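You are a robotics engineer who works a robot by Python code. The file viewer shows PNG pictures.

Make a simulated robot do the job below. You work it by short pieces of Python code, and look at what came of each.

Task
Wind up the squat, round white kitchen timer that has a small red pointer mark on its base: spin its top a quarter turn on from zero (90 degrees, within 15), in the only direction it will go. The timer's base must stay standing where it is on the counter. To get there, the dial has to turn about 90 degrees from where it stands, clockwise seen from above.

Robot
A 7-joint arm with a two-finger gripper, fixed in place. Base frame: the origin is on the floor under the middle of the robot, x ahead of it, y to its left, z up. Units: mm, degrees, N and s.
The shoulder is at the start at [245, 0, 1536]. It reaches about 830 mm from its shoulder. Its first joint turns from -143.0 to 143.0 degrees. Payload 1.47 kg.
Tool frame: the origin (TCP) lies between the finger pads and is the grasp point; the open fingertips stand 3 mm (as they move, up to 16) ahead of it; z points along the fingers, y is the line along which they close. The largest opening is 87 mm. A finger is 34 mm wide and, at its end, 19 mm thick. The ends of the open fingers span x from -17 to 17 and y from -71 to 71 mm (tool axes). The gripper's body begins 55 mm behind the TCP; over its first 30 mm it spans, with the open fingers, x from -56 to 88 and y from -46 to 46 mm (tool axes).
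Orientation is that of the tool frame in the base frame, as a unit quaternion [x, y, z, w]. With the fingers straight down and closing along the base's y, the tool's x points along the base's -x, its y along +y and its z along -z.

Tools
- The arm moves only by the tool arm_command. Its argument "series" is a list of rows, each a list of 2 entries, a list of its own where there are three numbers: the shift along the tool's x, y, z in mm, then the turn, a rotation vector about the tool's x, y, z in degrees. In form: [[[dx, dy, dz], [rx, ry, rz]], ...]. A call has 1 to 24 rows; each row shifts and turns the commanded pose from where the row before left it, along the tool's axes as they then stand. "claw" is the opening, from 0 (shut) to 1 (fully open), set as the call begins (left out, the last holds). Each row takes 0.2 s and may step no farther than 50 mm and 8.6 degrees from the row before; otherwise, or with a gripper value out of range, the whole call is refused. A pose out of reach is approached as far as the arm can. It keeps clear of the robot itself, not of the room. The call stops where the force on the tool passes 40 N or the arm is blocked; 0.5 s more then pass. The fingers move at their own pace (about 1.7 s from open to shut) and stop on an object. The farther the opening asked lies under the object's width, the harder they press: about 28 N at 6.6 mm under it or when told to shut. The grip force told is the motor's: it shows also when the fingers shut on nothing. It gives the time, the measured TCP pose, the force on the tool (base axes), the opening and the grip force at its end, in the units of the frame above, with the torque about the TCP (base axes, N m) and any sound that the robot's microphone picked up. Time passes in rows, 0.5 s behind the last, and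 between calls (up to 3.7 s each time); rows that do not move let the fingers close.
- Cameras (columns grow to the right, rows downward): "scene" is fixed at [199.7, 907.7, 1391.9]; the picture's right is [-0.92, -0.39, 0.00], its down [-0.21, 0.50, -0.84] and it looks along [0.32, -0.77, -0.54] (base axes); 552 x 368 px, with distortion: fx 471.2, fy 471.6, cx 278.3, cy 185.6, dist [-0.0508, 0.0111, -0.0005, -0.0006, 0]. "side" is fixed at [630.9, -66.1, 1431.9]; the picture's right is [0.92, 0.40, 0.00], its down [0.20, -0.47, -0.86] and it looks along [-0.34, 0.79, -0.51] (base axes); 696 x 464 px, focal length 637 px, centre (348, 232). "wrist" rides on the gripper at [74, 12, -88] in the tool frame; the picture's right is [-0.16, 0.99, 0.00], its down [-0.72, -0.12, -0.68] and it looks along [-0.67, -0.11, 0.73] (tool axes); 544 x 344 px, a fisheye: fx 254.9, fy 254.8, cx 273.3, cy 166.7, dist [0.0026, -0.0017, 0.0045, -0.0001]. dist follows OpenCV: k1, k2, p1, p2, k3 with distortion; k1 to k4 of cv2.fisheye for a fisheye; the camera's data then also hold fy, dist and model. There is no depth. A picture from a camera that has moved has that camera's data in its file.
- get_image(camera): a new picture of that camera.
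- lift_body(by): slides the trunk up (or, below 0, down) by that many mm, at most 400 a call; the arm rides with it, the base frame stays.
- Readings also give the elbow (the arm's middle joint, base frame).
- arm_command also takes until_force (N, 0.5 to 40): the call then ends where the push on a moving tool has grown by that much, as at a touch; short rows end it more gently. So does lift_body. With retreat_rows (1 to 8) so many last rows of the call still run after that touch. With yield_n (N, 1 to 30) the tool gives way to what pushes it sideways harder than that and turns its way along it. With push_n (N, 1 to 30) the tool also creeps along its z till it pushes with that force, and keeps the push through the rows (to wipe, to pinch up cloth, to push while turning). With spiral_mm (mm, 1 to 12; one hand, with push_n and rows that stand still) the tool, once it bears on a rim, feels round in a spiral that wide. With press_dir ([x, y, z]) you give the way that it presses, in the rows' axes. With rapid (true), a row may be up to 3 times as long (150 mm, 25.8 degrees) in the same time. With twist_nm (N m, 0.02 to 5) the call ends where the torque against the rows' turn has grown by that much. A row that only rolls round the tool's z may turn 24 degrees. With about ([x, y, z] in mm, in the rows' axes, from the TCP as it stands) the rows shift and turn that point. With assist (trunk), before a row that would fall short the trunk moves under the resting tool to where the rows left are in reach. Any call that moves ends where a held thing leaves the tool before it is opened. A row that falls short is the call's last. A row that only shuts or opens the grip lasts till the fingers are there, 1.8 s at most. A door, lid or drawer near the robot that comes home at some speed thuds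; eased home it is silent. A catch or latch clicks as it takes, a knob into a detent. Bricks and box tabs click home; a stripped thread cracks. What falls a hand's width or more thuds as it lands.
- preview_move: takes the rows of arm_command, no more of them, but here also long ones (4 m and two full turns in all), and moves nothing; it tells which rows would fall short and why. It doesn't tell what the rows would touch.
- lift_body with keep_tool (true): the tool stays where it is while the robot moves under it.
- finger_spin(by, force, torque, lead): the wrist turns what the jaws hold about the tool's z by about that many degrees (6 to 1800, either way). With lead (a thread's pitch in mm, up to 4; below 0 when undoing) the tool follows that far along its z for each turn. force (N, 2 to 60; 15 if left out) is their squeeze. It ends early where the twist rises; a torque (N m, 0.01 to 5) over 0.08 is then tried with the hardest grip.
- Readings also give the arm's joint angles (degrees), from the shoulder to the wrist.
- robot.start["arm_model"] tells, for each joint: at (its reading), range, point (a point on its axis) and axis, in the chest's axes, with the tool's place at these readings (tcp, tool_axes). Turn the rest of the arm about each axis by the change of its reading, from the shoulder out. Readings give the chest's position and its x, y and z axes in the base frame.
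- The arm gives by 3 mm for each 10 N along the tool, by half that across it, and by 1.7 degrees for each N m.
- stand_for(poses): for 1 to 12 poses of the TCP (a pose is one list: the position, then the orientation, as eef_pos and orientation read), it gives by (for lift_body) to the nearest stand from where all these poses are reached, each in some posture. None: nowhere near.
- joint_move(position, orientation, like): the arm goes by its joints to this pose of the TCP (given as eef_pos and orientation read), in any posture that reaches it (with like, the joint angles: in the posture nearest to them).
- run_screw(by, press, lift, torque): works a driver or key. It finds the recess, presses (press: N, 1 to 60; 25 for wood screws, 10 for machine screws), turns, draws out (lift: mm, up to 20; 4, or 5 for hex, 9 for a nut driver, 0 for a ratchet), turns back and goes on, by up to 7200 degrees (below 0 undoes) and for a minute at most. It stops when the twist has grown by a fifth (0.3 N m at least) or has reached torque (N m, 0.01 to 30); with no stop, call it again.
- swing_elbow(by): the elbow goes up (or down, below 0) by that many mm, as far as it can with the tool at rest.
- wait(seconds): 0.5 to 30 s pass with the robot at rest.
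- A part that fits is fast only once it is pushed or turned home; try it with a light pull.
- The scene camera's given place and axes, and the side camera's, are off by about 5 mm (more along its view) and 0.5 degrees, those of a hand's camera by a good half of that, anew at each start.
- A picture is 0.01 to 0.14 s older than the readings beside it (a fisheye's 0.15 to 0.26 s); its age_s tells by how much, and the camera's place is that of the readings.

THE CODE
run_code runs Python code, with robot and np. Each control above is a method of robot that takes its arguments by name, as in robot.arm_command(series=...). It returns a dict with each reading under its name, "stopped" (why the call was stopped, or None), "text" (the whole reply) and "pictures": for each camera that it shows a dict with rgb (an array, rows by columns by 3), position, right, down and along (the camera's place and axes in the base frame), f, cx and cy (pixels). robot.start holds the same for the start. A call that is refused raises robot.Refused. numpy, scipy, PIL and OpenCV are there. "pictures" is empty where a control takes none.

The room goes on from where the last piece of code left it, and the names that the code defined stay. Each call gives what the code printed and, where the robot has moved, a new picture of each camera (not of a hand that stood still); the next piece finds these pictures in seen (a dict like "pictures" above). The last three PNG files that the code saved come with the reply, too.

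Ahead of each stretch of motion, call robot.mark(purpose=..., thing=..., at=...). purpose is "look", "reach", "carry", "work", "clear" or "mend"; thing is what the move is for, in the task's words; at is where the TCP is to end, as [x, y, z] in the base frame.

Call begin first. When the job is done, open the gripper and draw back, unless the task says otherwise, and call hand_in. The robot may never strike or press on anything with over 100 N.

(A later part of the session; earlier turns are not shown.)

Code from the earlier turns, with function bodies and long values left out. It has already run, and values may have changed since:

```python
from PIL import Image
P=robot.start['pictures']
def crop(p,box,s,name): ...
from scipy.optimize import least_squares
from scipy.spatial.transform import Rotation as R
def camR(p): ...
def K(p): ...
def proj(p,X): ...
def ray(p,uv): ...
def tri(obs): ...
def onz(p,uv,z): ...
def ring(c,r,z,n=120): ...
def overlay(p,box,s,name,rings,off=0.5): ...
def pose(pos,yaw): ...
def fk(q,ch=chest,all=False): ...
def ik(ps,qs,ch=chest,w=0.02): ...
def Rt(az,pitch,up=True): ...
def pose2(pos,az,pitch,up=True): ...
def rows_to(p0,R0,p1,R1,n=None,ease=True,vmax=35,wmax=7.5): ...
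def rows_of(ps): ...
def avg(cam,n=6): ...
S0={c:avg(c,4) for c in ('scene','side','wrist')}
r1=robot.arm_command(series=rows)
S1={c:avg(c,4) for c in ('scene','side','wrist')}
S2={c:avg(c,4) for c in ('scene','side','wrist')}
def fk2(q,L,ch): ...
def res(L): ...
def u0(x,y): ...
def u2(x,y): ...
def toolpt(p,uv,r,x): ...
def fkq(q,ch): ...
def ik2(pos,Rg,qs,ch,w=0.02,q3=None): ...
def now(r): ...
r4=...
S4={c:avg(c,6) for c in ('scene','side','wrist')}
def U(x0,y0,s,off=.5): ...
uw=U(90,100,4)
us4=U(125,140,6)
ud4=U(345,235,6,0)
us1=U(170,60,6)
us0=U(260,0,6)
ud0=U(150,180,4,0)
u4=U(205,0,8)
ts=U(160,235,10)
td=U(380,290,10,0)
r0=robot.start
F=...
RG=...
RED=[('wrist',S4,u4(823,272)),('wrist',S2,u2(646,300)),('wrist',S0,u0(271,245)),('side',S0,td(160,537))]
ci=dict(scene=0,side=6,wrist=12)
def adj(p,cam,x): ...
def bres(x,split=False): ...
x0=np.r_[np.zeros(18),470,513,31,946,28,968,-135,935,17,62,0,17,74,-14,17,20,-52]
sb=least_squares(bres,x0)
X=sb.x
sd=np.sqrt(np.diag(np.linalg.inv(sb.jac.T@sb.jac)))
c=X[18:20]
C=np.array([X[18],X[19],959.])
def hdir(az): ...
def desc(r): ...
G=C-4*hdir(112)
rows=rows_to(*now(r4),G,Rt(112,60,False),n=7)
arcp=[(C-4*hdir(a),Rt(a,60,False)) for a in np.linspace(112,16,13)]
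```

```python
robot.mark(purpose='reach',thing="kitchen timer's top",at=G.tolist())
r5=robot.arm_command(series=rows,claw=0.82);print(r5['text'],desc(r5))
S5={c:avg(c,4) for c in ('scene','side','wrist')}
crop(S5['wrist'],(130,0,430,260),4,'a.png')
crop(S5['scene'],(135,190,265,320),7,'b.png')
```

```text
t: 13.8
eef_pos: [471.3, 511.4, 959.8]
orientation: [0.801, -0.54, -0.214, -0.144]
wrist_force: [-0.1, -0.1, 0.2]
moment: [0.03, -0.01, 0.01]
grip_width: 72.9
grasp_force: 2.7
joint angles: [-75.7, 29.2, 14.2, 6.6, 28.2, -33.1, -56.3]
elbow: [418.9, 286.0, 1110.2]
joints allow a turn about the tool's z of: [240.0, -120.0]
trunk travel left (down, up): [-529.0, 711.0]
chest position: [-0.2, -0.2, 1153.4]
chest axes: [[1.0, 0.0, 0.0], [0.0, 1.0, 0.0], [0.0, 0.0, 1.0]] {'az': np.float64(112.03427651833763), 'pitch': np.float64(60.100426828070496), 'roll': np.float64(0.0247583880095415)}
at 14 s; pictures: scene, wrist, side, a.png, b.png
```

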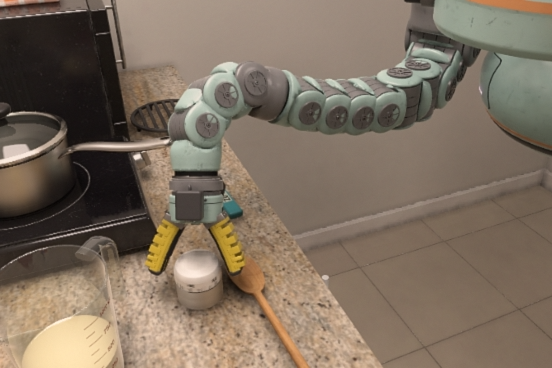

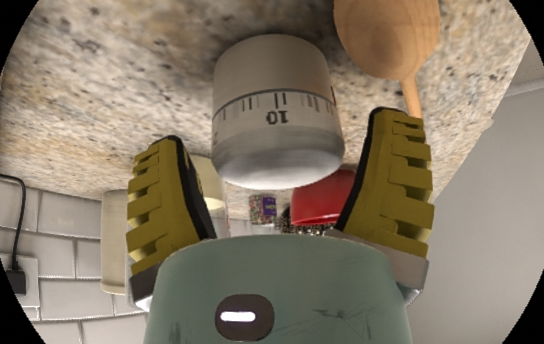

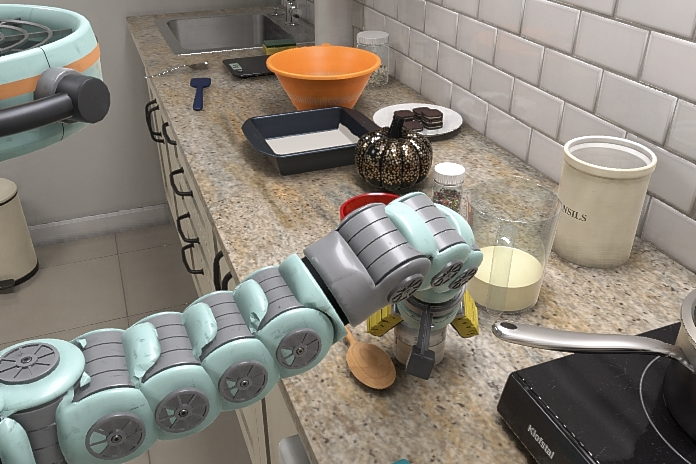

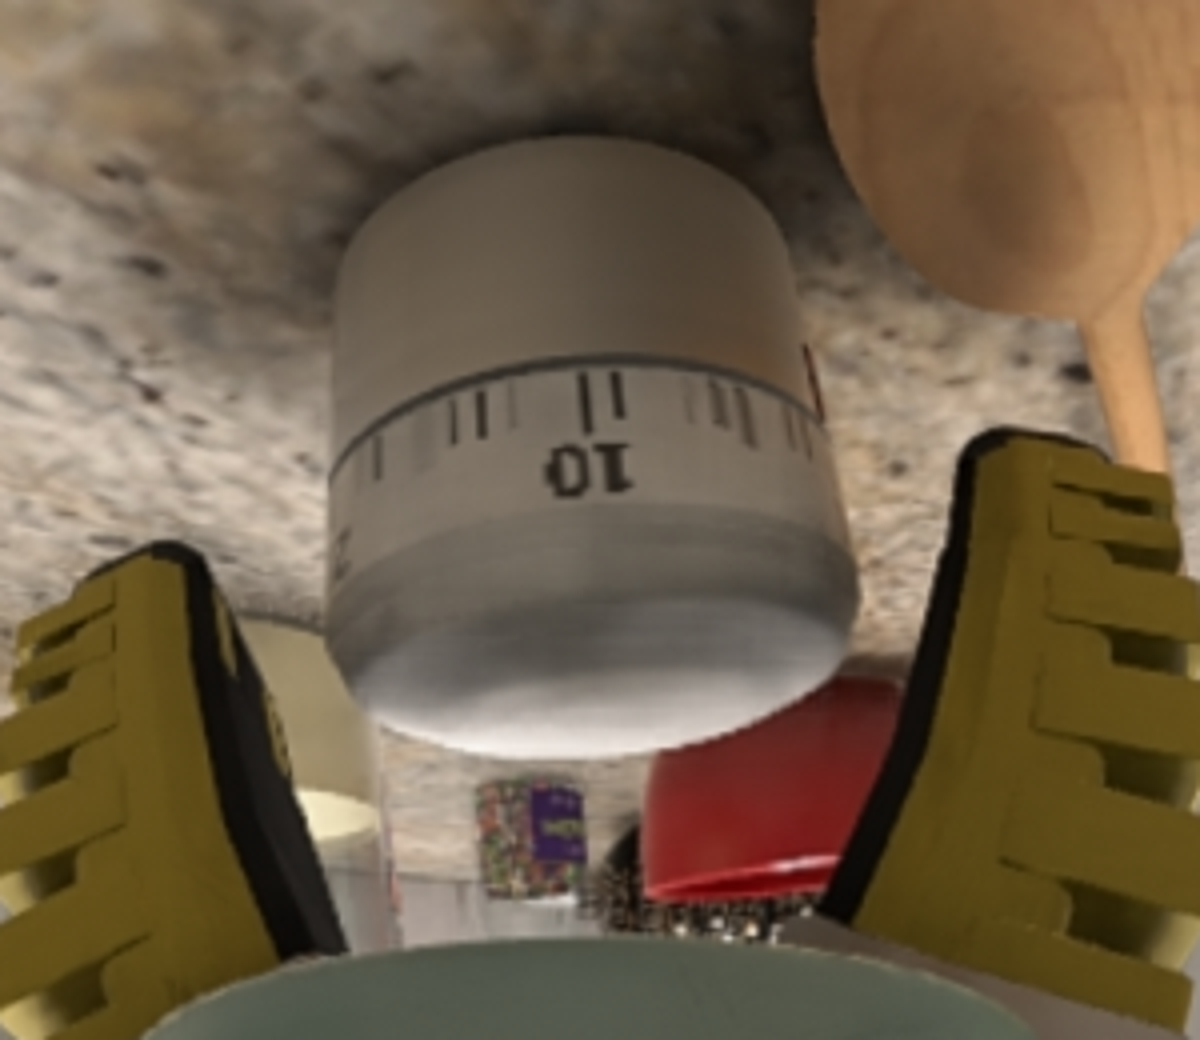

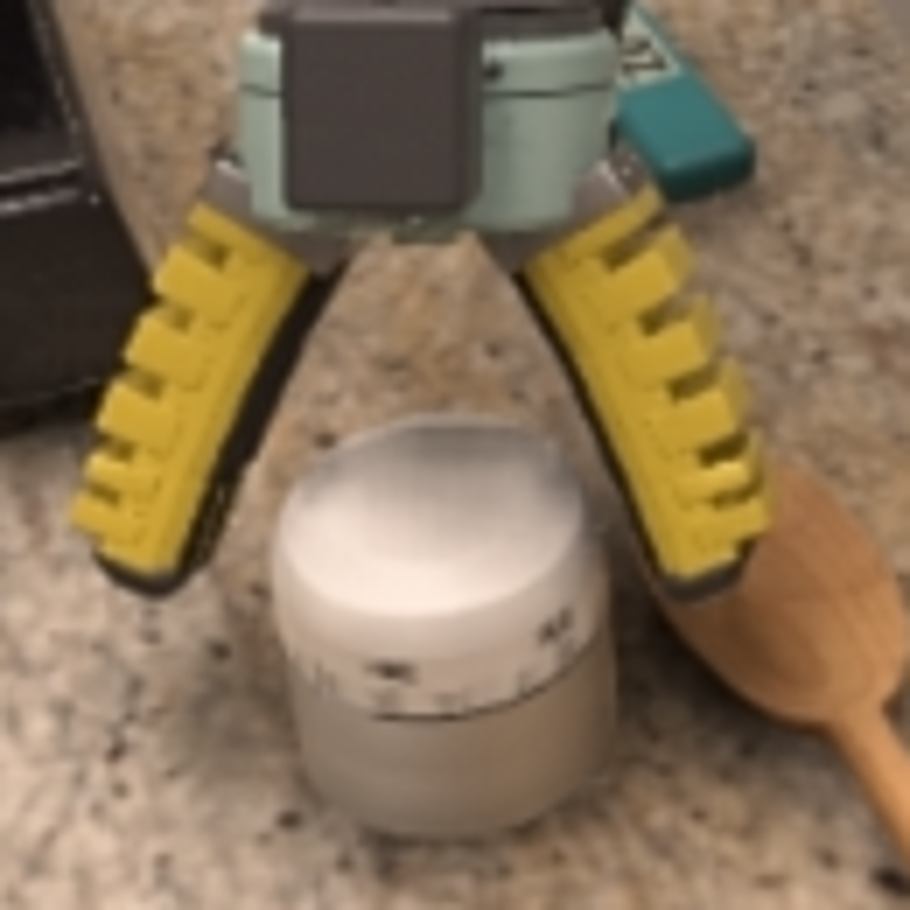

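```python
w5=adj(S5['wrist'],'wrist',X);u5=U(130,0,4)
for n,a in dict(Rtip=(1000,428),Rin=(958,458),Rin2=(915,690),Rroot=(815,912),Ltip=(170,541),Lin=(203,560),Lin2=(243,775)).items(): print(n,toolpt(w5,u5(*a),r5,17))
RG+=[('wrist',S5,'seam',[u5(*a) for a in [(335,472),(380,425),(470,380),(600,357),(700,365),(780,393),(822,420)]]),('wrist',S5,'top',[u5(*a) for a in [(360,712),(430,745),(550,760),(680,748),(790,705),(842,660)]])]
sb=least_squares(bres,X);X=sb.x;print(X[18:26],np.round(bres(X,True)[1][-13:],1))
p,Rr=now(r5);print('axis in tool',Rr.inv().apply(np.r_[X[18:20],959]-p))
w5=adj(S5['wrist'],'wrist',X);c=X[18:20]
def cyl(p,uv,c,r):
    d=ray(p,uv);o=p['position'][:2]-c;a=d[:2]@d[:2];b=o@d[:2];t=(-b-np.sqrt(max(0,b*b-a*(o@o-r*r))))/a
    Q=p['position']+t*d;return round(float(np.degrees(np.arctan2(Q[1]-c[1],Q[0]-c[0]))),1),round(float(Q[2]),1)
print('10 tick',cyl(w5,u5(585,405),c,X[20]),'chamfer',cyl(w5,u5(640,505),c,X[20]),'bottom',cyl(w5,u5(585,134),c,X[20]))
overlay(w5,(190,20,370,200),6,'a.png',[ring(c,X[20],X[21]),ring(c,X[22],X[23]),ring(c,X[20],X[23]-7),ring(c,X[20],X[21]-33)])
```

```text
Rtip [17.   48.55 12.02]
Rin [17.   41.66  6.47]
Rin2 [ 17.    27.96 -27.54]
Rroot [ 17.    16.42 -47.62]
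Ltip [ 17.   -50.89  10.93]
Lin [ 17.   -44.46   5.48]
Lin2 [ 17.   -29.91 -29.2 ]
[ 470.69  516.21   30.91  938.54   28.51  963.49 -136.2   927.28] [ 0.9  0.8  1.5  2.   1.9  1.5  2.2 -1.  -2.4  1.7  2.2 -3.9 -0.4]
axis in tool [-3.66 -1.24  3.03]
10 tick (-75.2, 943.1) chamfer (-83.0, 954.2) bottom (-80.9, 904.5)
at 14 s; pictures: a.png
```

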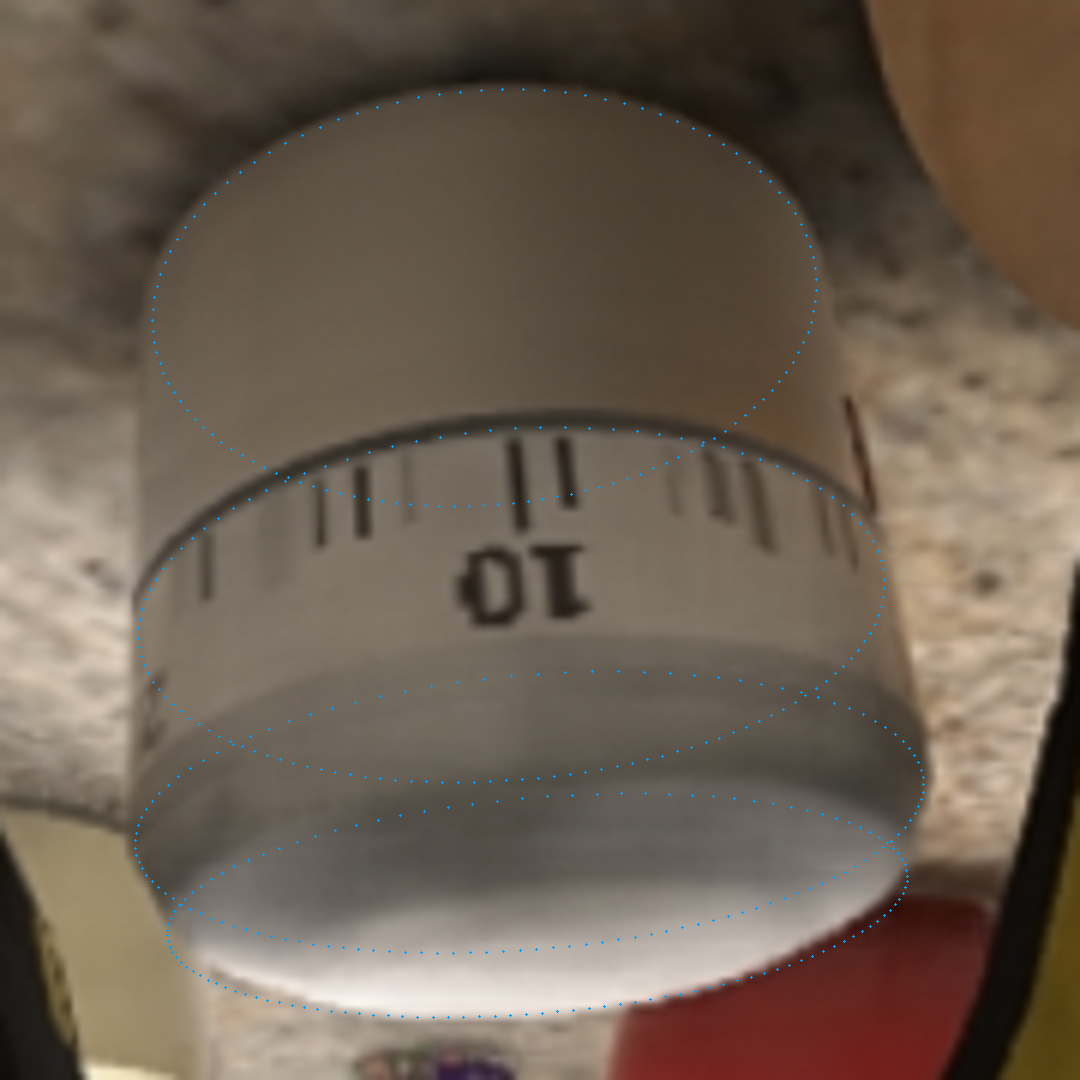

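```python
RG=RG[:-1]+[('wrist',S5,'top',[u5(*a) for a in [(420,645),(520,610),(700,597),(790,610)]])]
sb=least_squares(bres,X);print(sb.x[18:26],np.round(bres(sb.x,True)[1][-11:],1))
RG=RG[:-1]
sb=least_squares(bres,X);X=sb.x;print(X[:18].reshape(3,6),X[18:26],np.round(bres(X,True)[1][-7:],1))
print('axis in tool',Rr.inv().apply(np.r_[X[18:20],959]-p))
w5=adj(S5['wrist'],'wrist',X);c=X[18:20]
print('10 tick',cyl(w5,u5(585,405),c,X[20]),'chamfer',cyl(w5,u5(640,505),c,X[20]),'bottom',cyl(w5,u5(585,134),c,X[20]))
for n,a in dict(Rtip=(1000,428),Rin=(958,458),Ryel=(978,455),Rout=(1172,476),Ltip=(170,541),Lin=(203,560),Lyel=(183,567),Lout=(20,630)).items(): print(n,toolpt(w5,u5(*a),r5,17))
us5=U(135,190,7);s5=adj(S5['scene'],'scene',X)
for n,a in dict(Ryel=(670,577),Lyel=(172,573)).items(): print(n,toolpt(s5,us5(*a),r5,-17))
```

```text
[ 470.62  516.83   31.19  937.72   28.51  962.08 -135.71  926.37] [ 0.7  0.5  1.1  1.6  1.5  1.2  1.9 -1.3  1.1  1.7  1.6]
[[ 7.33  0.11 -3.29  0.28 -0.25  0.1 ]
 [-3.51 -0.18 -3.87 -0.03 -0.14  0.31]
 [-1.51 -2.89  1.79 -0.44  0.17  0.18]] [ 470.76  516.22   30.9   938.42   28.7   963.54 -136.2   927.19] [0.9 0.8 1.5 2.1 1.9 1.6 2.2]
axis in tool [-3.65 -1.31  3.02]
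10 tick (-75.3, 943.0) chamfer (-83.0, 954.0) bottom (-81.0, 904.3)
Rtip [17.   48.45 12.4 ]
Rin [17.   41.53  6.79]
Ryel [17.   43.96  7.05]
Rout [17.   64.94 -0.09]
Ltip [ 17.   -50.83  11.4 ]
Lin [ 17.   -44.37   5.88]
Lyel [ 17.   -46.82   5.12]
Lout [ 17.   -67.6   -2.13]
Ryel [-17.    45.04   8.98]
Lyel [-17.   -48.77   9.36]
at 14 s; pictures: none, as the robot has not moved
```

```python
down=np.array([.5,0,np.sqrt(.75)])
robot.mark(purpose='reach',thing="kitchen timer's top",at=[471.7,511.6,956.0])
r6=robot.arm_command(series=[[(down*3.8+[0,-.5,0]).tolist(),[0,0,0]]]+[[[0,0,0],[0,0,0]]]*4,claw=0.5);print(r6['text'],desc(r6))
S6={c:avg(c,4) for c in ('scene','side','wrist')}
crop(S6['wrist'],(130,0,430,260),4,'a.png')
crop(S6['scene'],(135,190,265,320),7,'b.png')
```

```text
t: 14.9
eef_pos: [472.3, 511.6, 956.7]
orientation: [0.8, -0.54, -0.216, -0.146]
wrist_force: [-0.3, 1.2, 0.0]
mean force: [-0.15, 0.2, -0.08]
moment: [0.0, 0.05, -0.01]
grip_width: 60.4
grasp_force: 26.2
joint angles: [-75.8, 28.9, 14.4, 6.8, 29.1, -33.0, -56.3]
elbow: [423.4, 280.3, 1106.4]
joints allow a turn about the tool's z of: [240.0, -120.0]
trunk travel left (down, up): [-529.0, 711.0]
chest position: [-0.2, -0.2, 1153.4]
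chest axes: [[1.0, 0.0, -0.0001], [0.0, 1.0, 0.0], [0.0001, 0.0, 1.0]] {'az': np.float64(111.95634541863939), 'pitch': np.float64(59.76846237480225), 'roll': np.float64(-0.0183425003475157)}
at 15 s; pictures: scene, wrist, side, a.png, b.png
```

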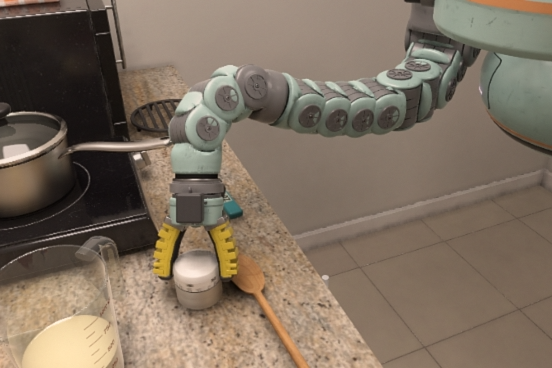

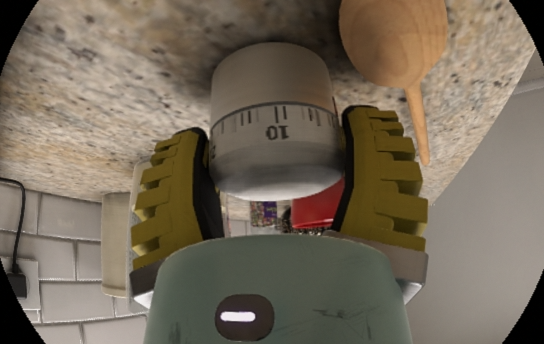

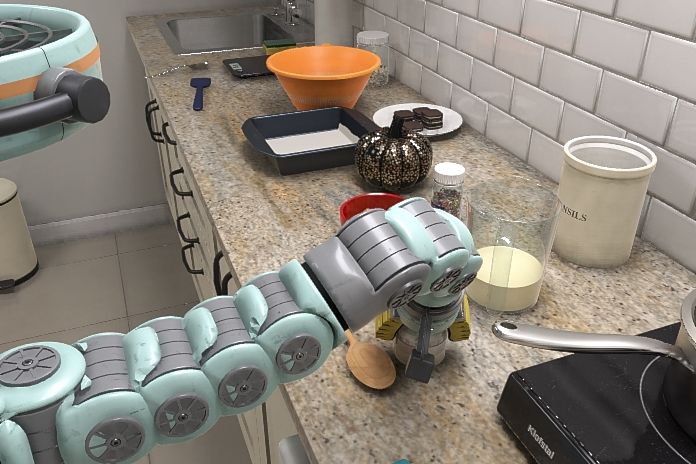

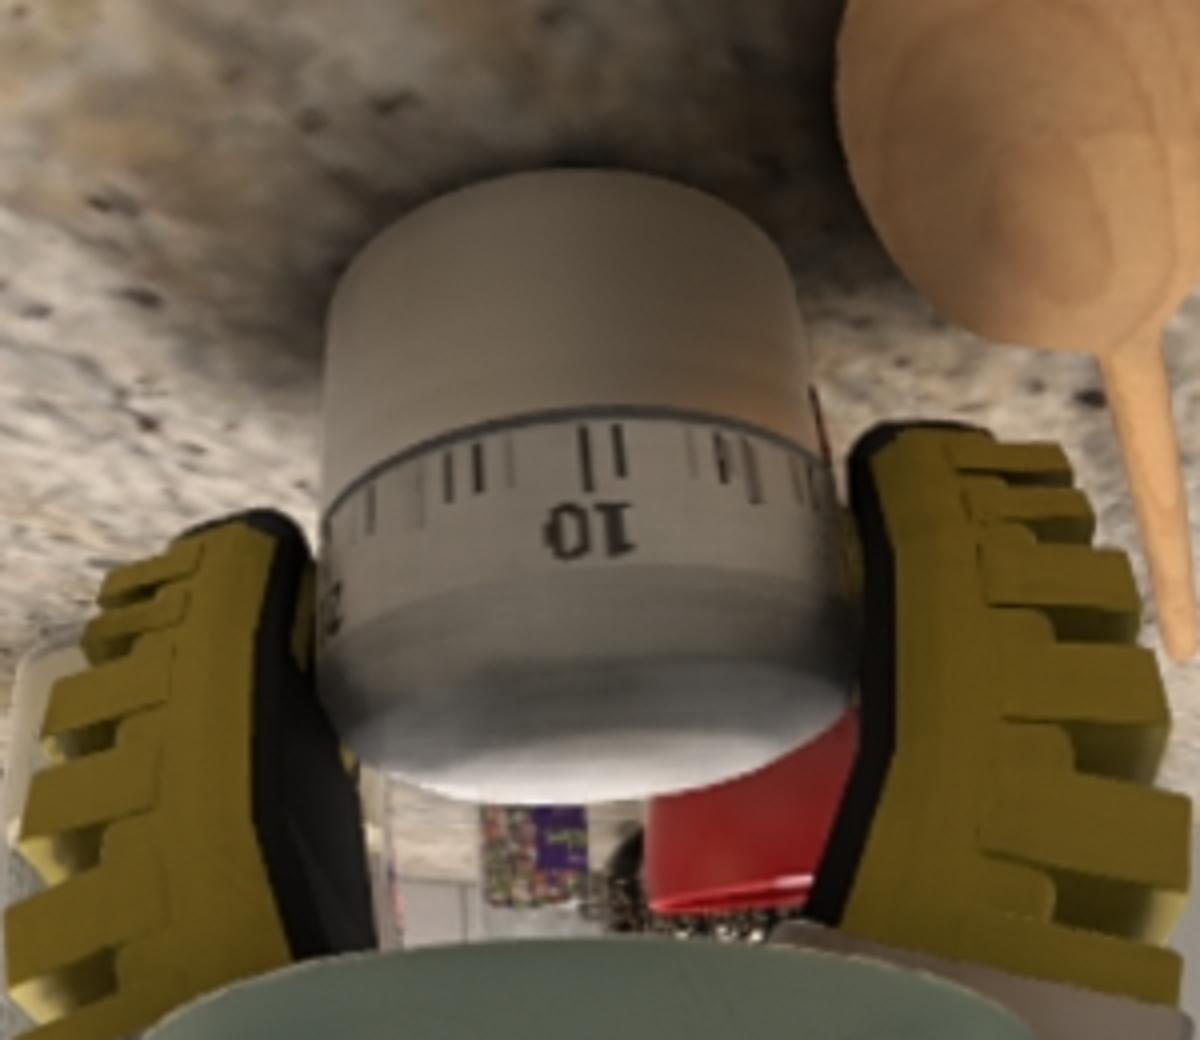

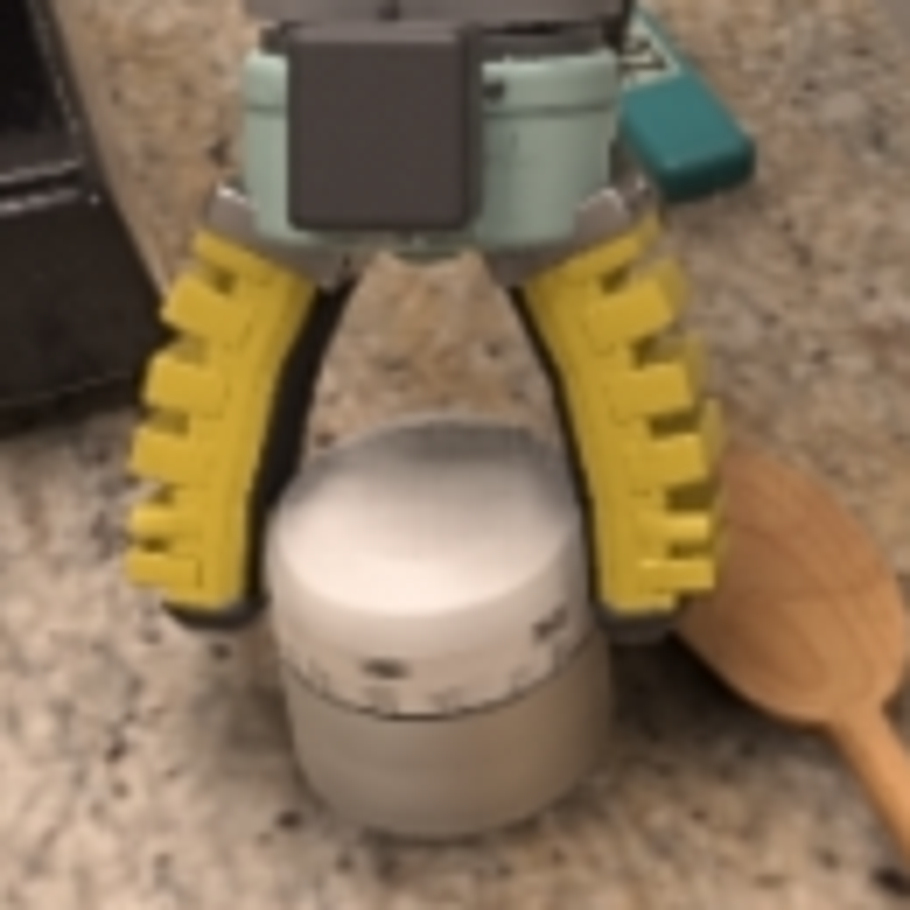

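```python
p6,R6=now(r6)
down=R6.inv().apply([0,0,-1.]);about=R6.inv().apply(4.7*hdir(112))
Cax=p6+4.7*hdir(112);print(Cax,down,about)
robot.mark(purpose='work',thing="kitchen timer's top",at=(Cax-4.7*hdir(20)).tolist())
steps=[0,0,0,2,4,5,5,5,3]
r7=robot.arm_command(series=[[[0,0,0],(down*a).tolist()] for a in steps],about=about.tolist(),push_n=7,press_dir=down.tolist())
print(r7['text'],desc(r7))
S7={c:avg(c,3) for c in ('scene','side','wrist')}
crop(S7['wrist'],(130,0,430,260),4,'a.png')
crop(S7['scene'],(135,190,265,320),7,'b.png')
```

```text
[470.54 515.96 956.7 ] [0.5  0.   0.86] [-4.06  0.    2.37]
t: 17.2
eef_pos: [471.8, 511.4, 956.2]
orientation: [-0.672, 0.692, 0.185, 0.189]
wrist_force: [-0.1, 0.2, 5.6]
moment: [-0.03, 0.14, 0.01]
grip_width: 61.2
grasp_force: 25.6
joint angles: [-88.4, 24.6, 21.8, 12.1, 30.6, -33.2, -27.4]
elbow: [390.4, 274.8, 1077.8]
joints allow a turn about the tool's z of: [210.0, -150.0]
trunk travel left (down, up): [-529.0, 711.0]
chest position: [0.2, 0.2, 1153.4]
chest axes: [[1.0, 0.0, 0.0005], [0.0, 1.0, 0.0005], [-0.0005, -0.0005, 1.0]] {'az': np.float64(88.35167526476076), 'pitch': np.float64(59.3349002045934), 'roll': np.float64(0.1159210639507723)}
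at 17 s; pictures: scene, wrist, side, a.png, b.png
```

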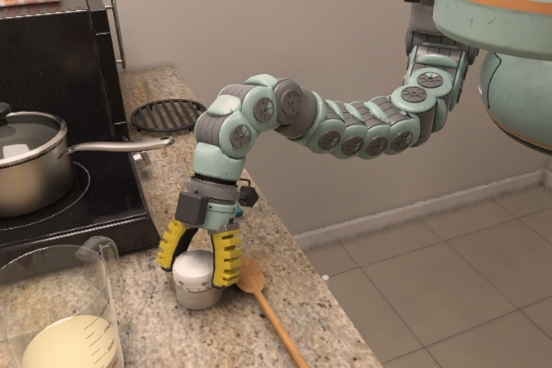

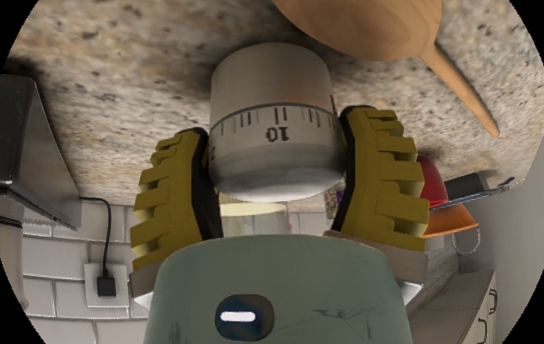

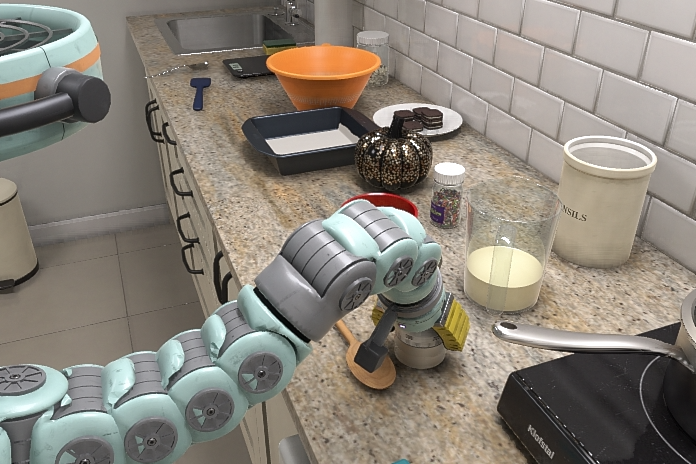

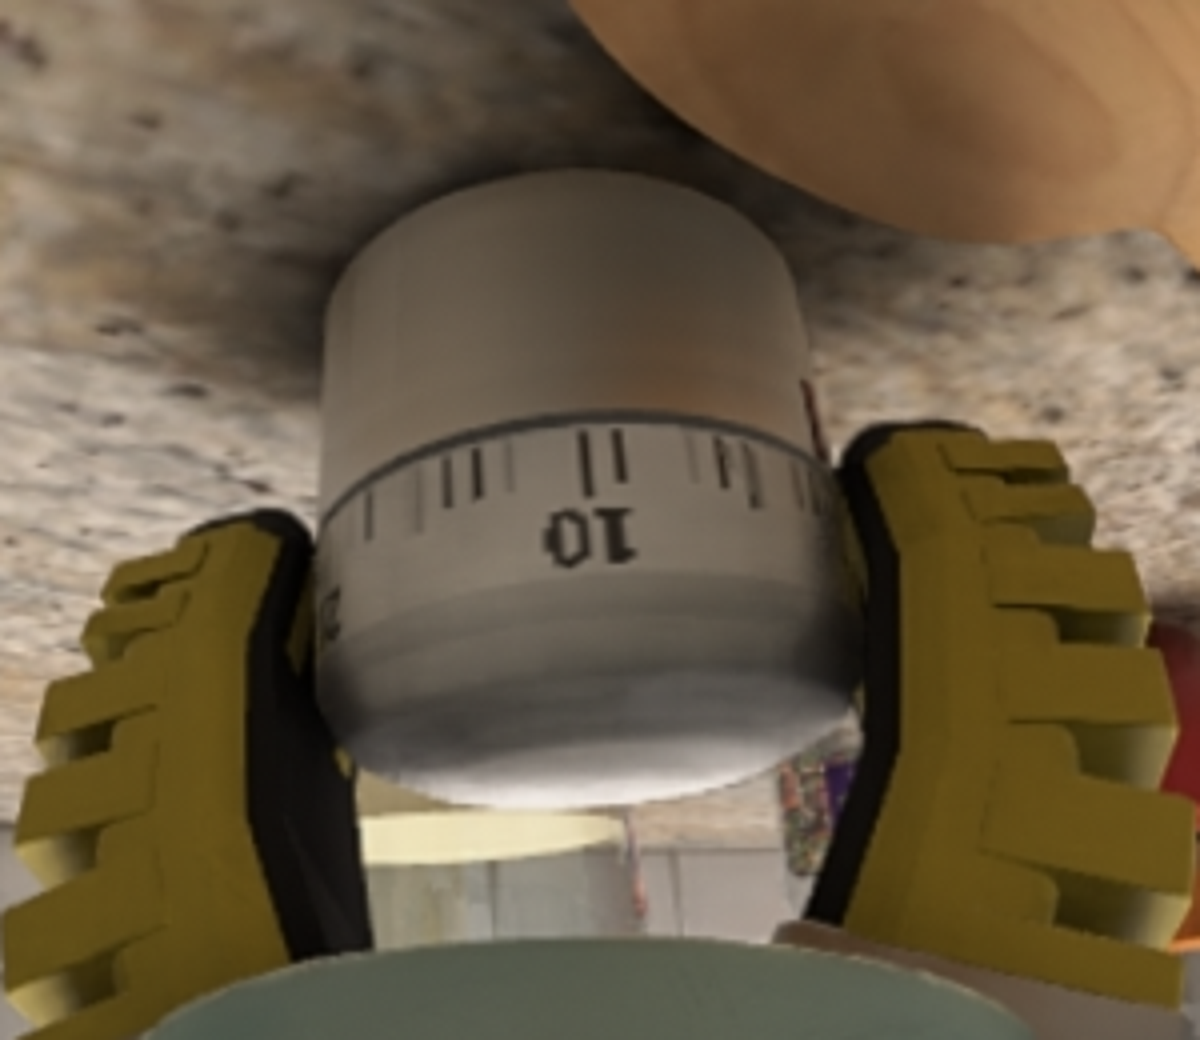

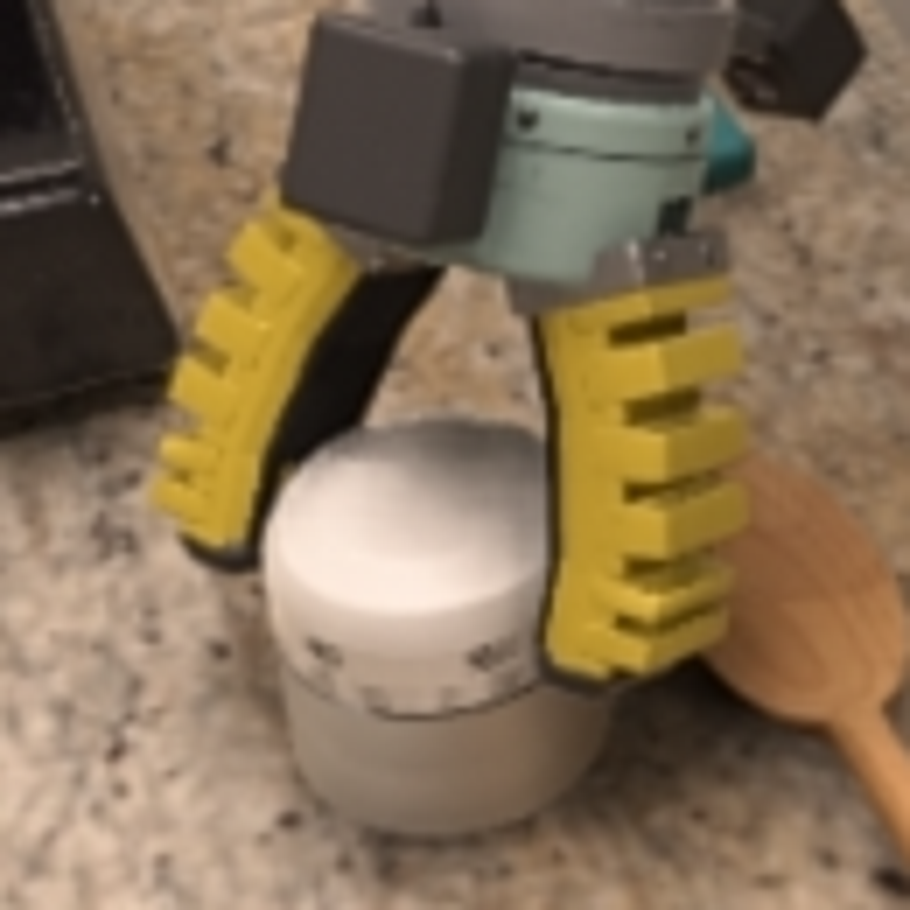

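```python
def panel(items,name):
    ims=[]
    for p,box,s in items:
        im=Image.fromarray(np.asarray(p['rgb']).astype(np.uint8)).crop(box);ims.append(im.resize((im.width*s,im.height*s),Image.BICUBIC))
    o=Image.new('RGB',(sum(i.width for i in ims),max(i.height for i in ims)));x=0
    for i in ims:o.paste(i,(x,0));x+=i.width
    o.save(name)
panel([(S['wrist'],(305,75,360,165),9) for S in (S5,S6,S7)],'a.png')
panel([(S['side'],(380,305,470,380),8) for S in (S0,S7)],'b.png')
panel([(S['wrist'],(180,105,235,195),9) for S in (S5,S6,S7)],'c.png')
def redpix(p,box):
    a=np.asarray(p['rgb'],float)[box[1]:box[3],box[0]:box[2]];s=(a[...,0]-a[...,1])/(a[...,0]+a[...,1]+1)
    out=[]
    for y in range(s.shape[0]):
        w=np.clip(s[y]-.14,0,None)
        if w.max()>.05: out.append(((w*np.arange(len(w))).sum()/w.sum()+box[0],y+box[1]))
    return out
for S,r,cc in ((S5,r5,X[18:20]),(S6,r6,None),(S7,r7,None)):
    w=adj(S['wrist'],'wrist',X);pp,RR=now(r)
    if cc is None: cc=(pp+RR.apply(about+[0,-1.3,0]))[:2]
    px=redpix(w,(322,80,340,118));print(cc,[cyl(w,u,cc,31.2) for u in px[::2]])
```

```text
[470.76 516.22] [(-140.8, 924.9), (-144.2, 930.9), (-141.0, 933.1)]
[471.75 516.44] [(-142.8, 931.6), (-147.8, 931.3), (-147.7, 933.5), (-147.7, 934.6), (-147.7, 935.7)]
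[473.23 516.06] [(-156.5, 930.7), (-156.4, 931.8), (-155.8, 933.0), (-156.9, 934.3), (-156.0, 935.6), (-155.3, 936.8), (-156.7, 939.0)]
at 17 s; pictures: a.png, b.png, c.png
```

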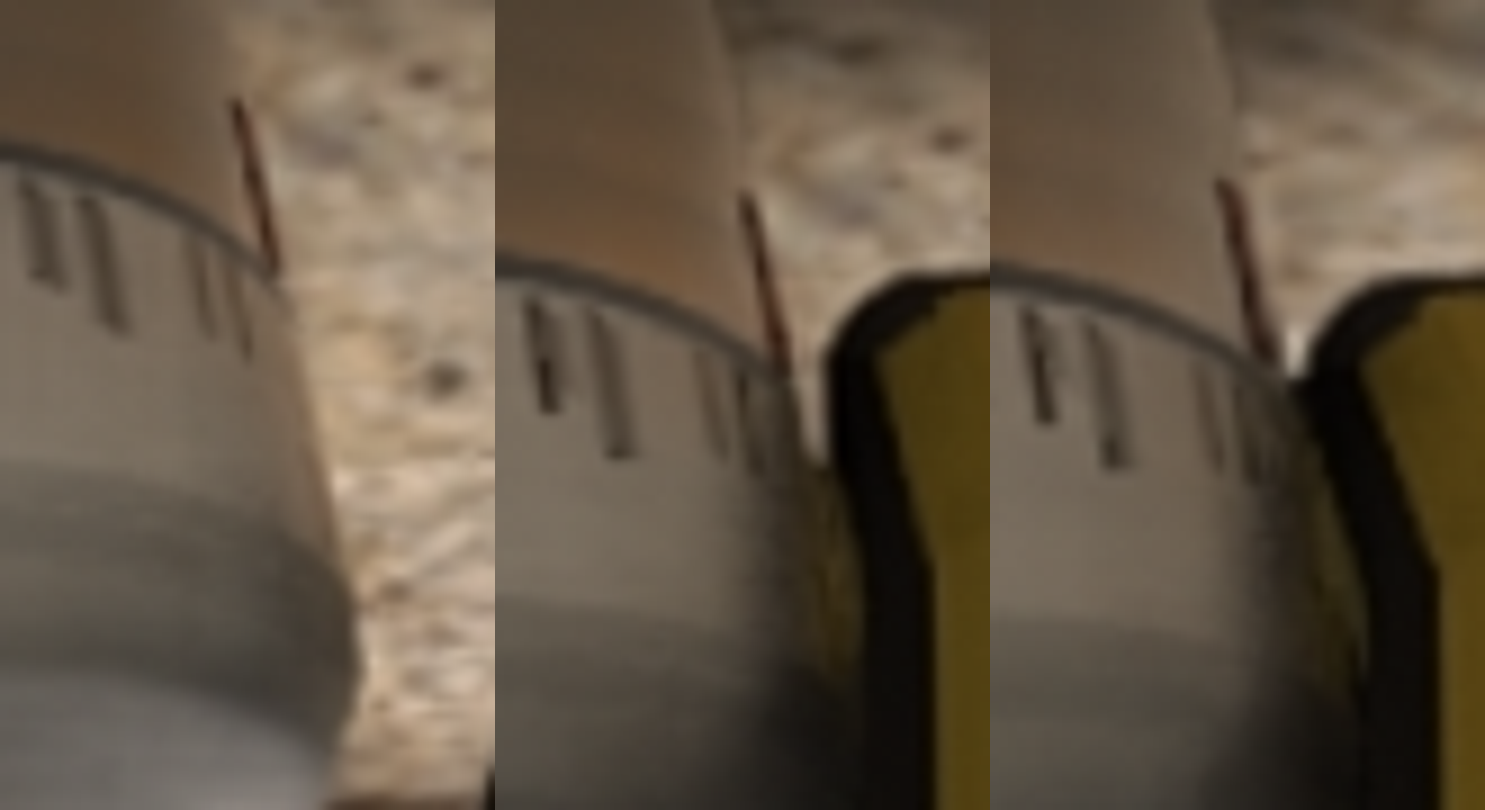

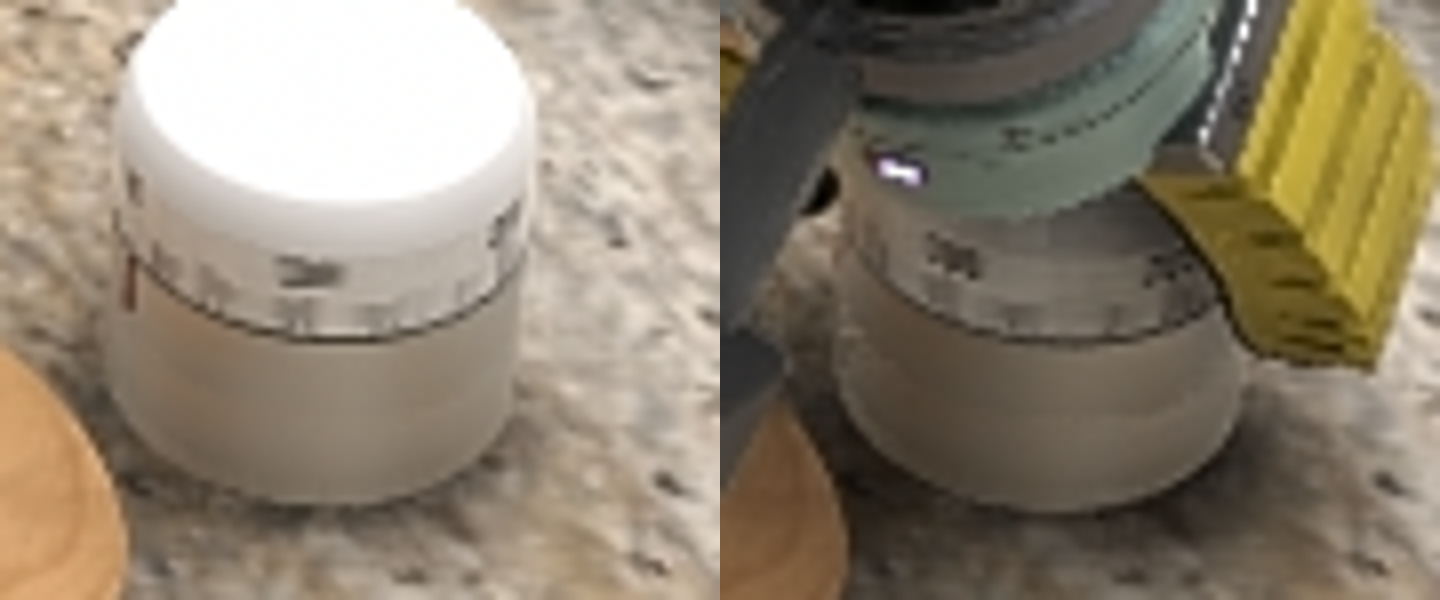

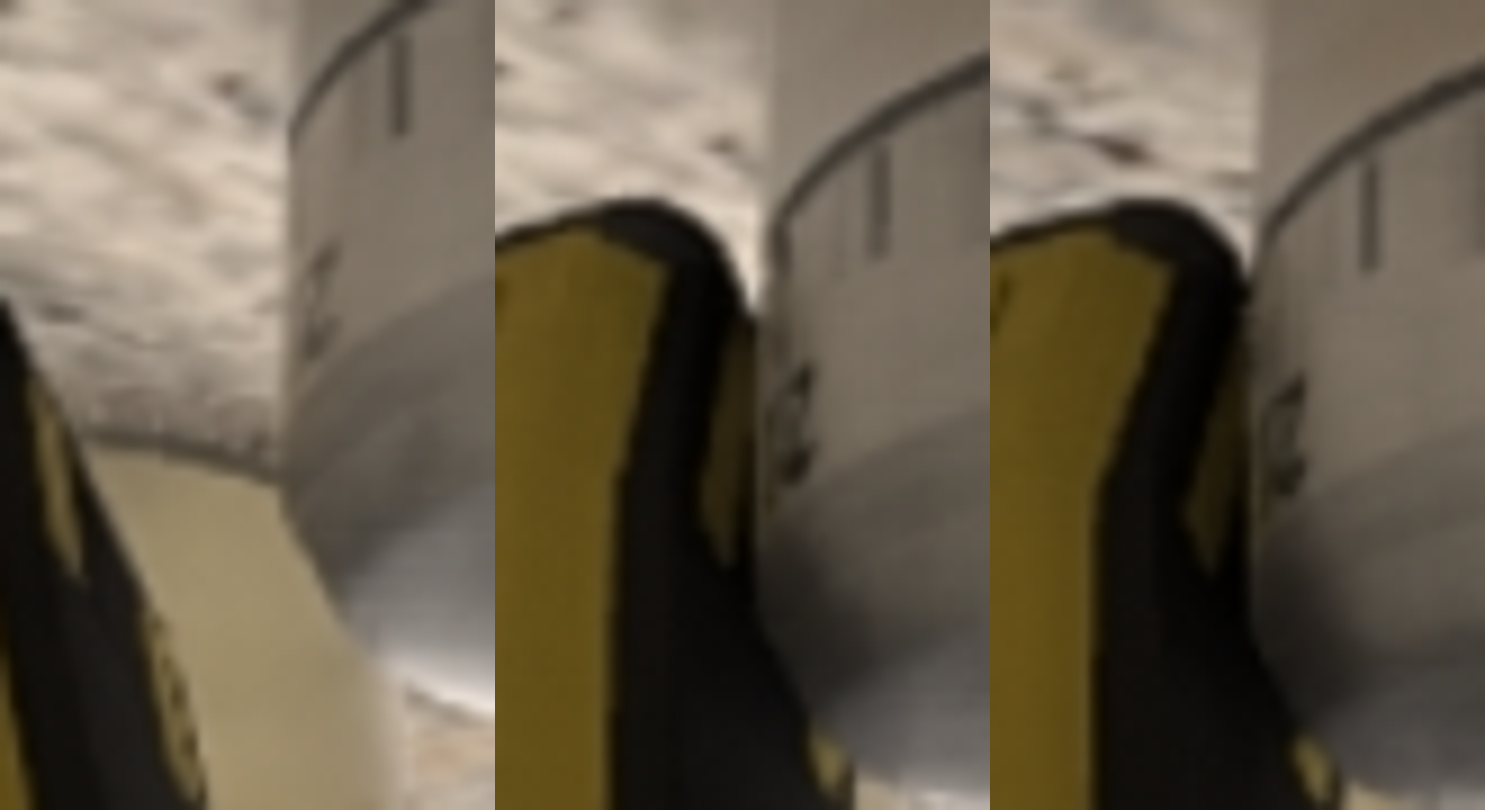

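```python
w7=adj(S7['wrist'],'wrist',X);w6=adj(S6['wrist'],'wrist',X)
ua=lambda x,y,k:U(305,75,9)(x-495*k,y);uc=lambda x,y,k:U(180,105,9)(x-495*k,y)
for w,r,pp in ((w6,r6,dict(Rknee=ua(868,575,1),Rtipin=ua(828,368,1),Rtip=ua(935,275,1),Ryk=ua(932,570,1),Ryt=ua(876,352,1),Lyk=uc(618,470,1),Lyt=uc(668,262,1),Ltip=uc(645,198,1),Ltipin=uc(730,265,1))),
               (w7,r7,dict(Rknee=ua(1380,580,2),Rtipin=ua(1308,385,2),Rtip=ua(1420,278,2),Ryk=ua(1440,570,2),Ryt=ua(1360,358,2),Lyk=uc(1100,478,2),Lyt=uc(1172,265,2),Ltip=uc(1160,198,2),Ltipin=uc(1240,275,2)))):
    print({k:toolpt(w,u,r,17)[1:].round(1).tolist() for k,u in pp.items()})
# timer in the tool frame from the seam and the side outlines
def seamfit(w,r,seam,sil,rad=31.1):
    def f(x):
        o=[np.linalg.norm(onz(w,u,x[2])[:2]-x[:2])-rad for u in seam]
        for u in sil:
            d=ray(w,u)[:2];d/=np.linalg.norm(d);v=x[:2]-w['position'][:2];o.append(2*(abs(d[0]*v[1]-d[1]*v[0])-rad))
        return o
    s=least_squares(f,[471,516,938.]);p,Rr=now(r);return s.x,s.x-p,np.abs(s.fun).max()
print(seamfit(w7,r7,[u5(*a) for a in [(330,512),(380,470),(470,432),(600,413),(700,421),(780,444),(825,466)]],[u5(322,420),u5(316,620),u5(800,300),u5(848,560)]))
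print(seamfit(w6,r6,[u5(*a) for a in [(332,507),(380,467),(470,428),(600,409),(700,416),(780,440),(825,462)]],[u5(324,420),u5(318,620),u5(800,300),u5(848,560)]))
rw=robot.wait(seconds=0.5);print(rw['text'])
```

```text
{'Rknee': [28.4, -9.9], 'Rtipin': [30.1, 6.2], 'Rtip': [37.3, 13.9], 'Ryk': [31.1, -10.0], 'Ryt': [32.7, 7.2], 'Lyk': [-30.9, -9.7], 'Lyt': [-32.5, 6.6], 'Ltip': [-35.5, 13.2], 'Ltipin': [-28.8, 5.4]}
{'Rknee': [28.1, -10.1], 'Rtipin': [28.1, 5.2], 'Rtip': [35.8, 14.1], 'Ryk': [30.7, -9.9], 'Ryt': [31.1, 7.2], 'Lyk': [-32.9, -9.8], 'Lyt': [-33.4, 6.8], 'Ltip': [-35.8, 13.5], 'Ltipin': [-29.3, 4.9]}
(array([473.21, 515.01, 941.82]), array([  1.41,   3.61, -14.38]), np.float64(0.8431306044901703))
(array([470.72, 515.81, 941.75]), array([ -1.58,   4.21, -14.95]), np.float64(0.8386190725375968))
t: 17.7
eef_pos: [472.4, 511.6, 955.0]
orientation: [-0.671, 0.693, 0.185, 0.189]
wrist_force: [0.1, -1.1, 5.8]
mean force: [0.31, -0.58, 5.5]
moment: [0.0, 0.13, 0.02]
grip_width: 61.2
grasp_force: 25.7
joint angles: [-88.4, 24.6, 21.8, 12.1, 30.6, -33.2, -27.3]
elbow: [390.4, 274.8, 1077.8]
trunk travel left (down, up): [-529.0, 711.0]
chest position: [0.2, 0.1, 1153.5]
chest axes: [[1.0, 0.0, 0.0006], [0.0, 1.0, 0.0004], [-0.0006, -0.0004, 1.0]]
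at 18 s; pictures: scene, wrist, side
```

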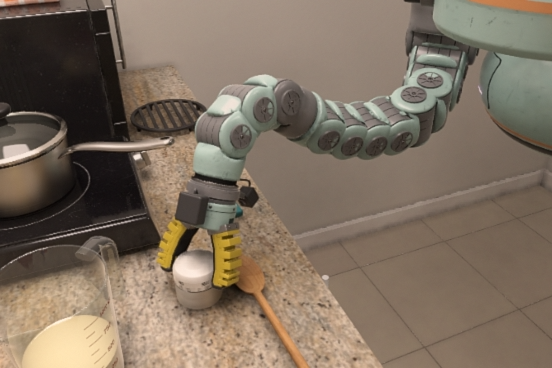

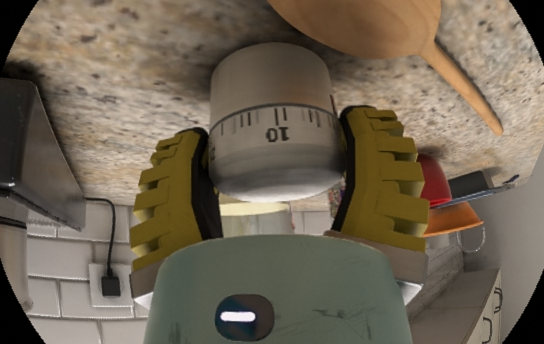

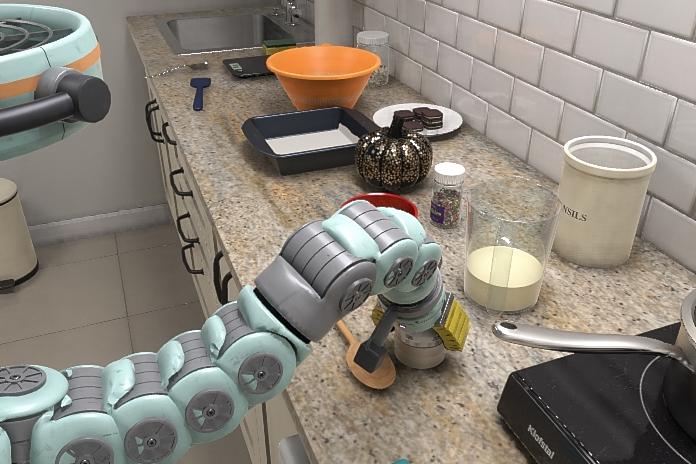

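```python
S7b={c:avg(c,3) for c in ('scene','side','wrist')}
steps=[0,3,6,6,6,3]
rows=[[(-down*(1.5 if i==0 else 0)).tolist(),(-down*a).tolist()] for i,a in enumerate(steps)]
robot.mark(purpose='mend',thing="kitchen timer's base",at=[472.3,511.6,956.3])
r8=robot.arm_command(series=rows,about=about.tolist());print(r8['text'],desc(r8))
assert r8['stopped'] is None
robot.mark(purpose='mend',thing="kitchen timer's top",at=[472.3,511.6,961.0])
r9=robot.arm_command(series=[[[0,0,0],[0,0,0]],[(-down*4.7).tolist(),[0,0,0]],[[0,0,0],[0,0,0]]],claw=0.8);print(r9['text'],desc(r9))
S9={c:avg(c,3) for c in ('scene','side','wrist')}
crop(S9['wrist'],(130,0,430,260),4,'a.png')
crop(S9['scene'],(135,190,265,320),7,'b.png')
```

```text
t: 19.1
eef_pos: [472.3, 512.2, 955.5]
orientation: [0.799, -0.541, -0.219, -0.146]
wrist_force: [-0.2, 0.6, 2.9]
moment: [-0.04, 0.05, -0.02]
grip_width: 61.2
grasp_force: 26.0
joint angles: [-74.4, 28.5, 13.5, 7.3, 29.6, -33.1, -55.0]
elbow: [421.2, 282.8, 1104.3]
joints allow a turn about the tool's z of: [240.0, -120.0]
trunk travel left (down, up): [-529.0, 711.0]
chest position: [0.1, 0.1, 1153.4]
chest axes: [[1.0, 0.0001, 0.0005], [-0.0001, 1.0, 0.0003], [-0.0005, -0.0003, 1.0]] {'az': np.float64(111.8534505202484), 'pitch': np.float64(59.484939670765144), 'roll': np.float64(0.20905500849909486)}
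t: 20.5
eef_pos: [471.3, 511.6, 958.2]
orientation: [0.8, -0.541, -0.215, -0.147]
wrist_force: [0.1, 0.7, -0.2]
moment: [-0.02, 0.01, 0.02]
grip_width: 70.7
grasp_force: 2.4
joint angles: [-74.3, 28.6, 13.4, 7.5, 29.2, -33.3, -54.7]
elbow: [423.1, 285.2, 1103.3]
joints allow a turn about the tool's z of: [240.0, -120.0]
trunk travel left (down, up): [-529.0, 711.0]
chest position: [-0.3, -0.2, 1153.4]
chest axes: [[1.0, 0.0, -0.0001], [0.0, 1.0, 0.0], [0.0001, 0.0, 1.0]] {'az': np.float64(111.82326259871982), 'pitch': np.float64(59.81447243967698), 'roll': np.float64(-0.14717452039969037)}
at 20 s; pictures: scene, wrist, side, a.png, b.png
```

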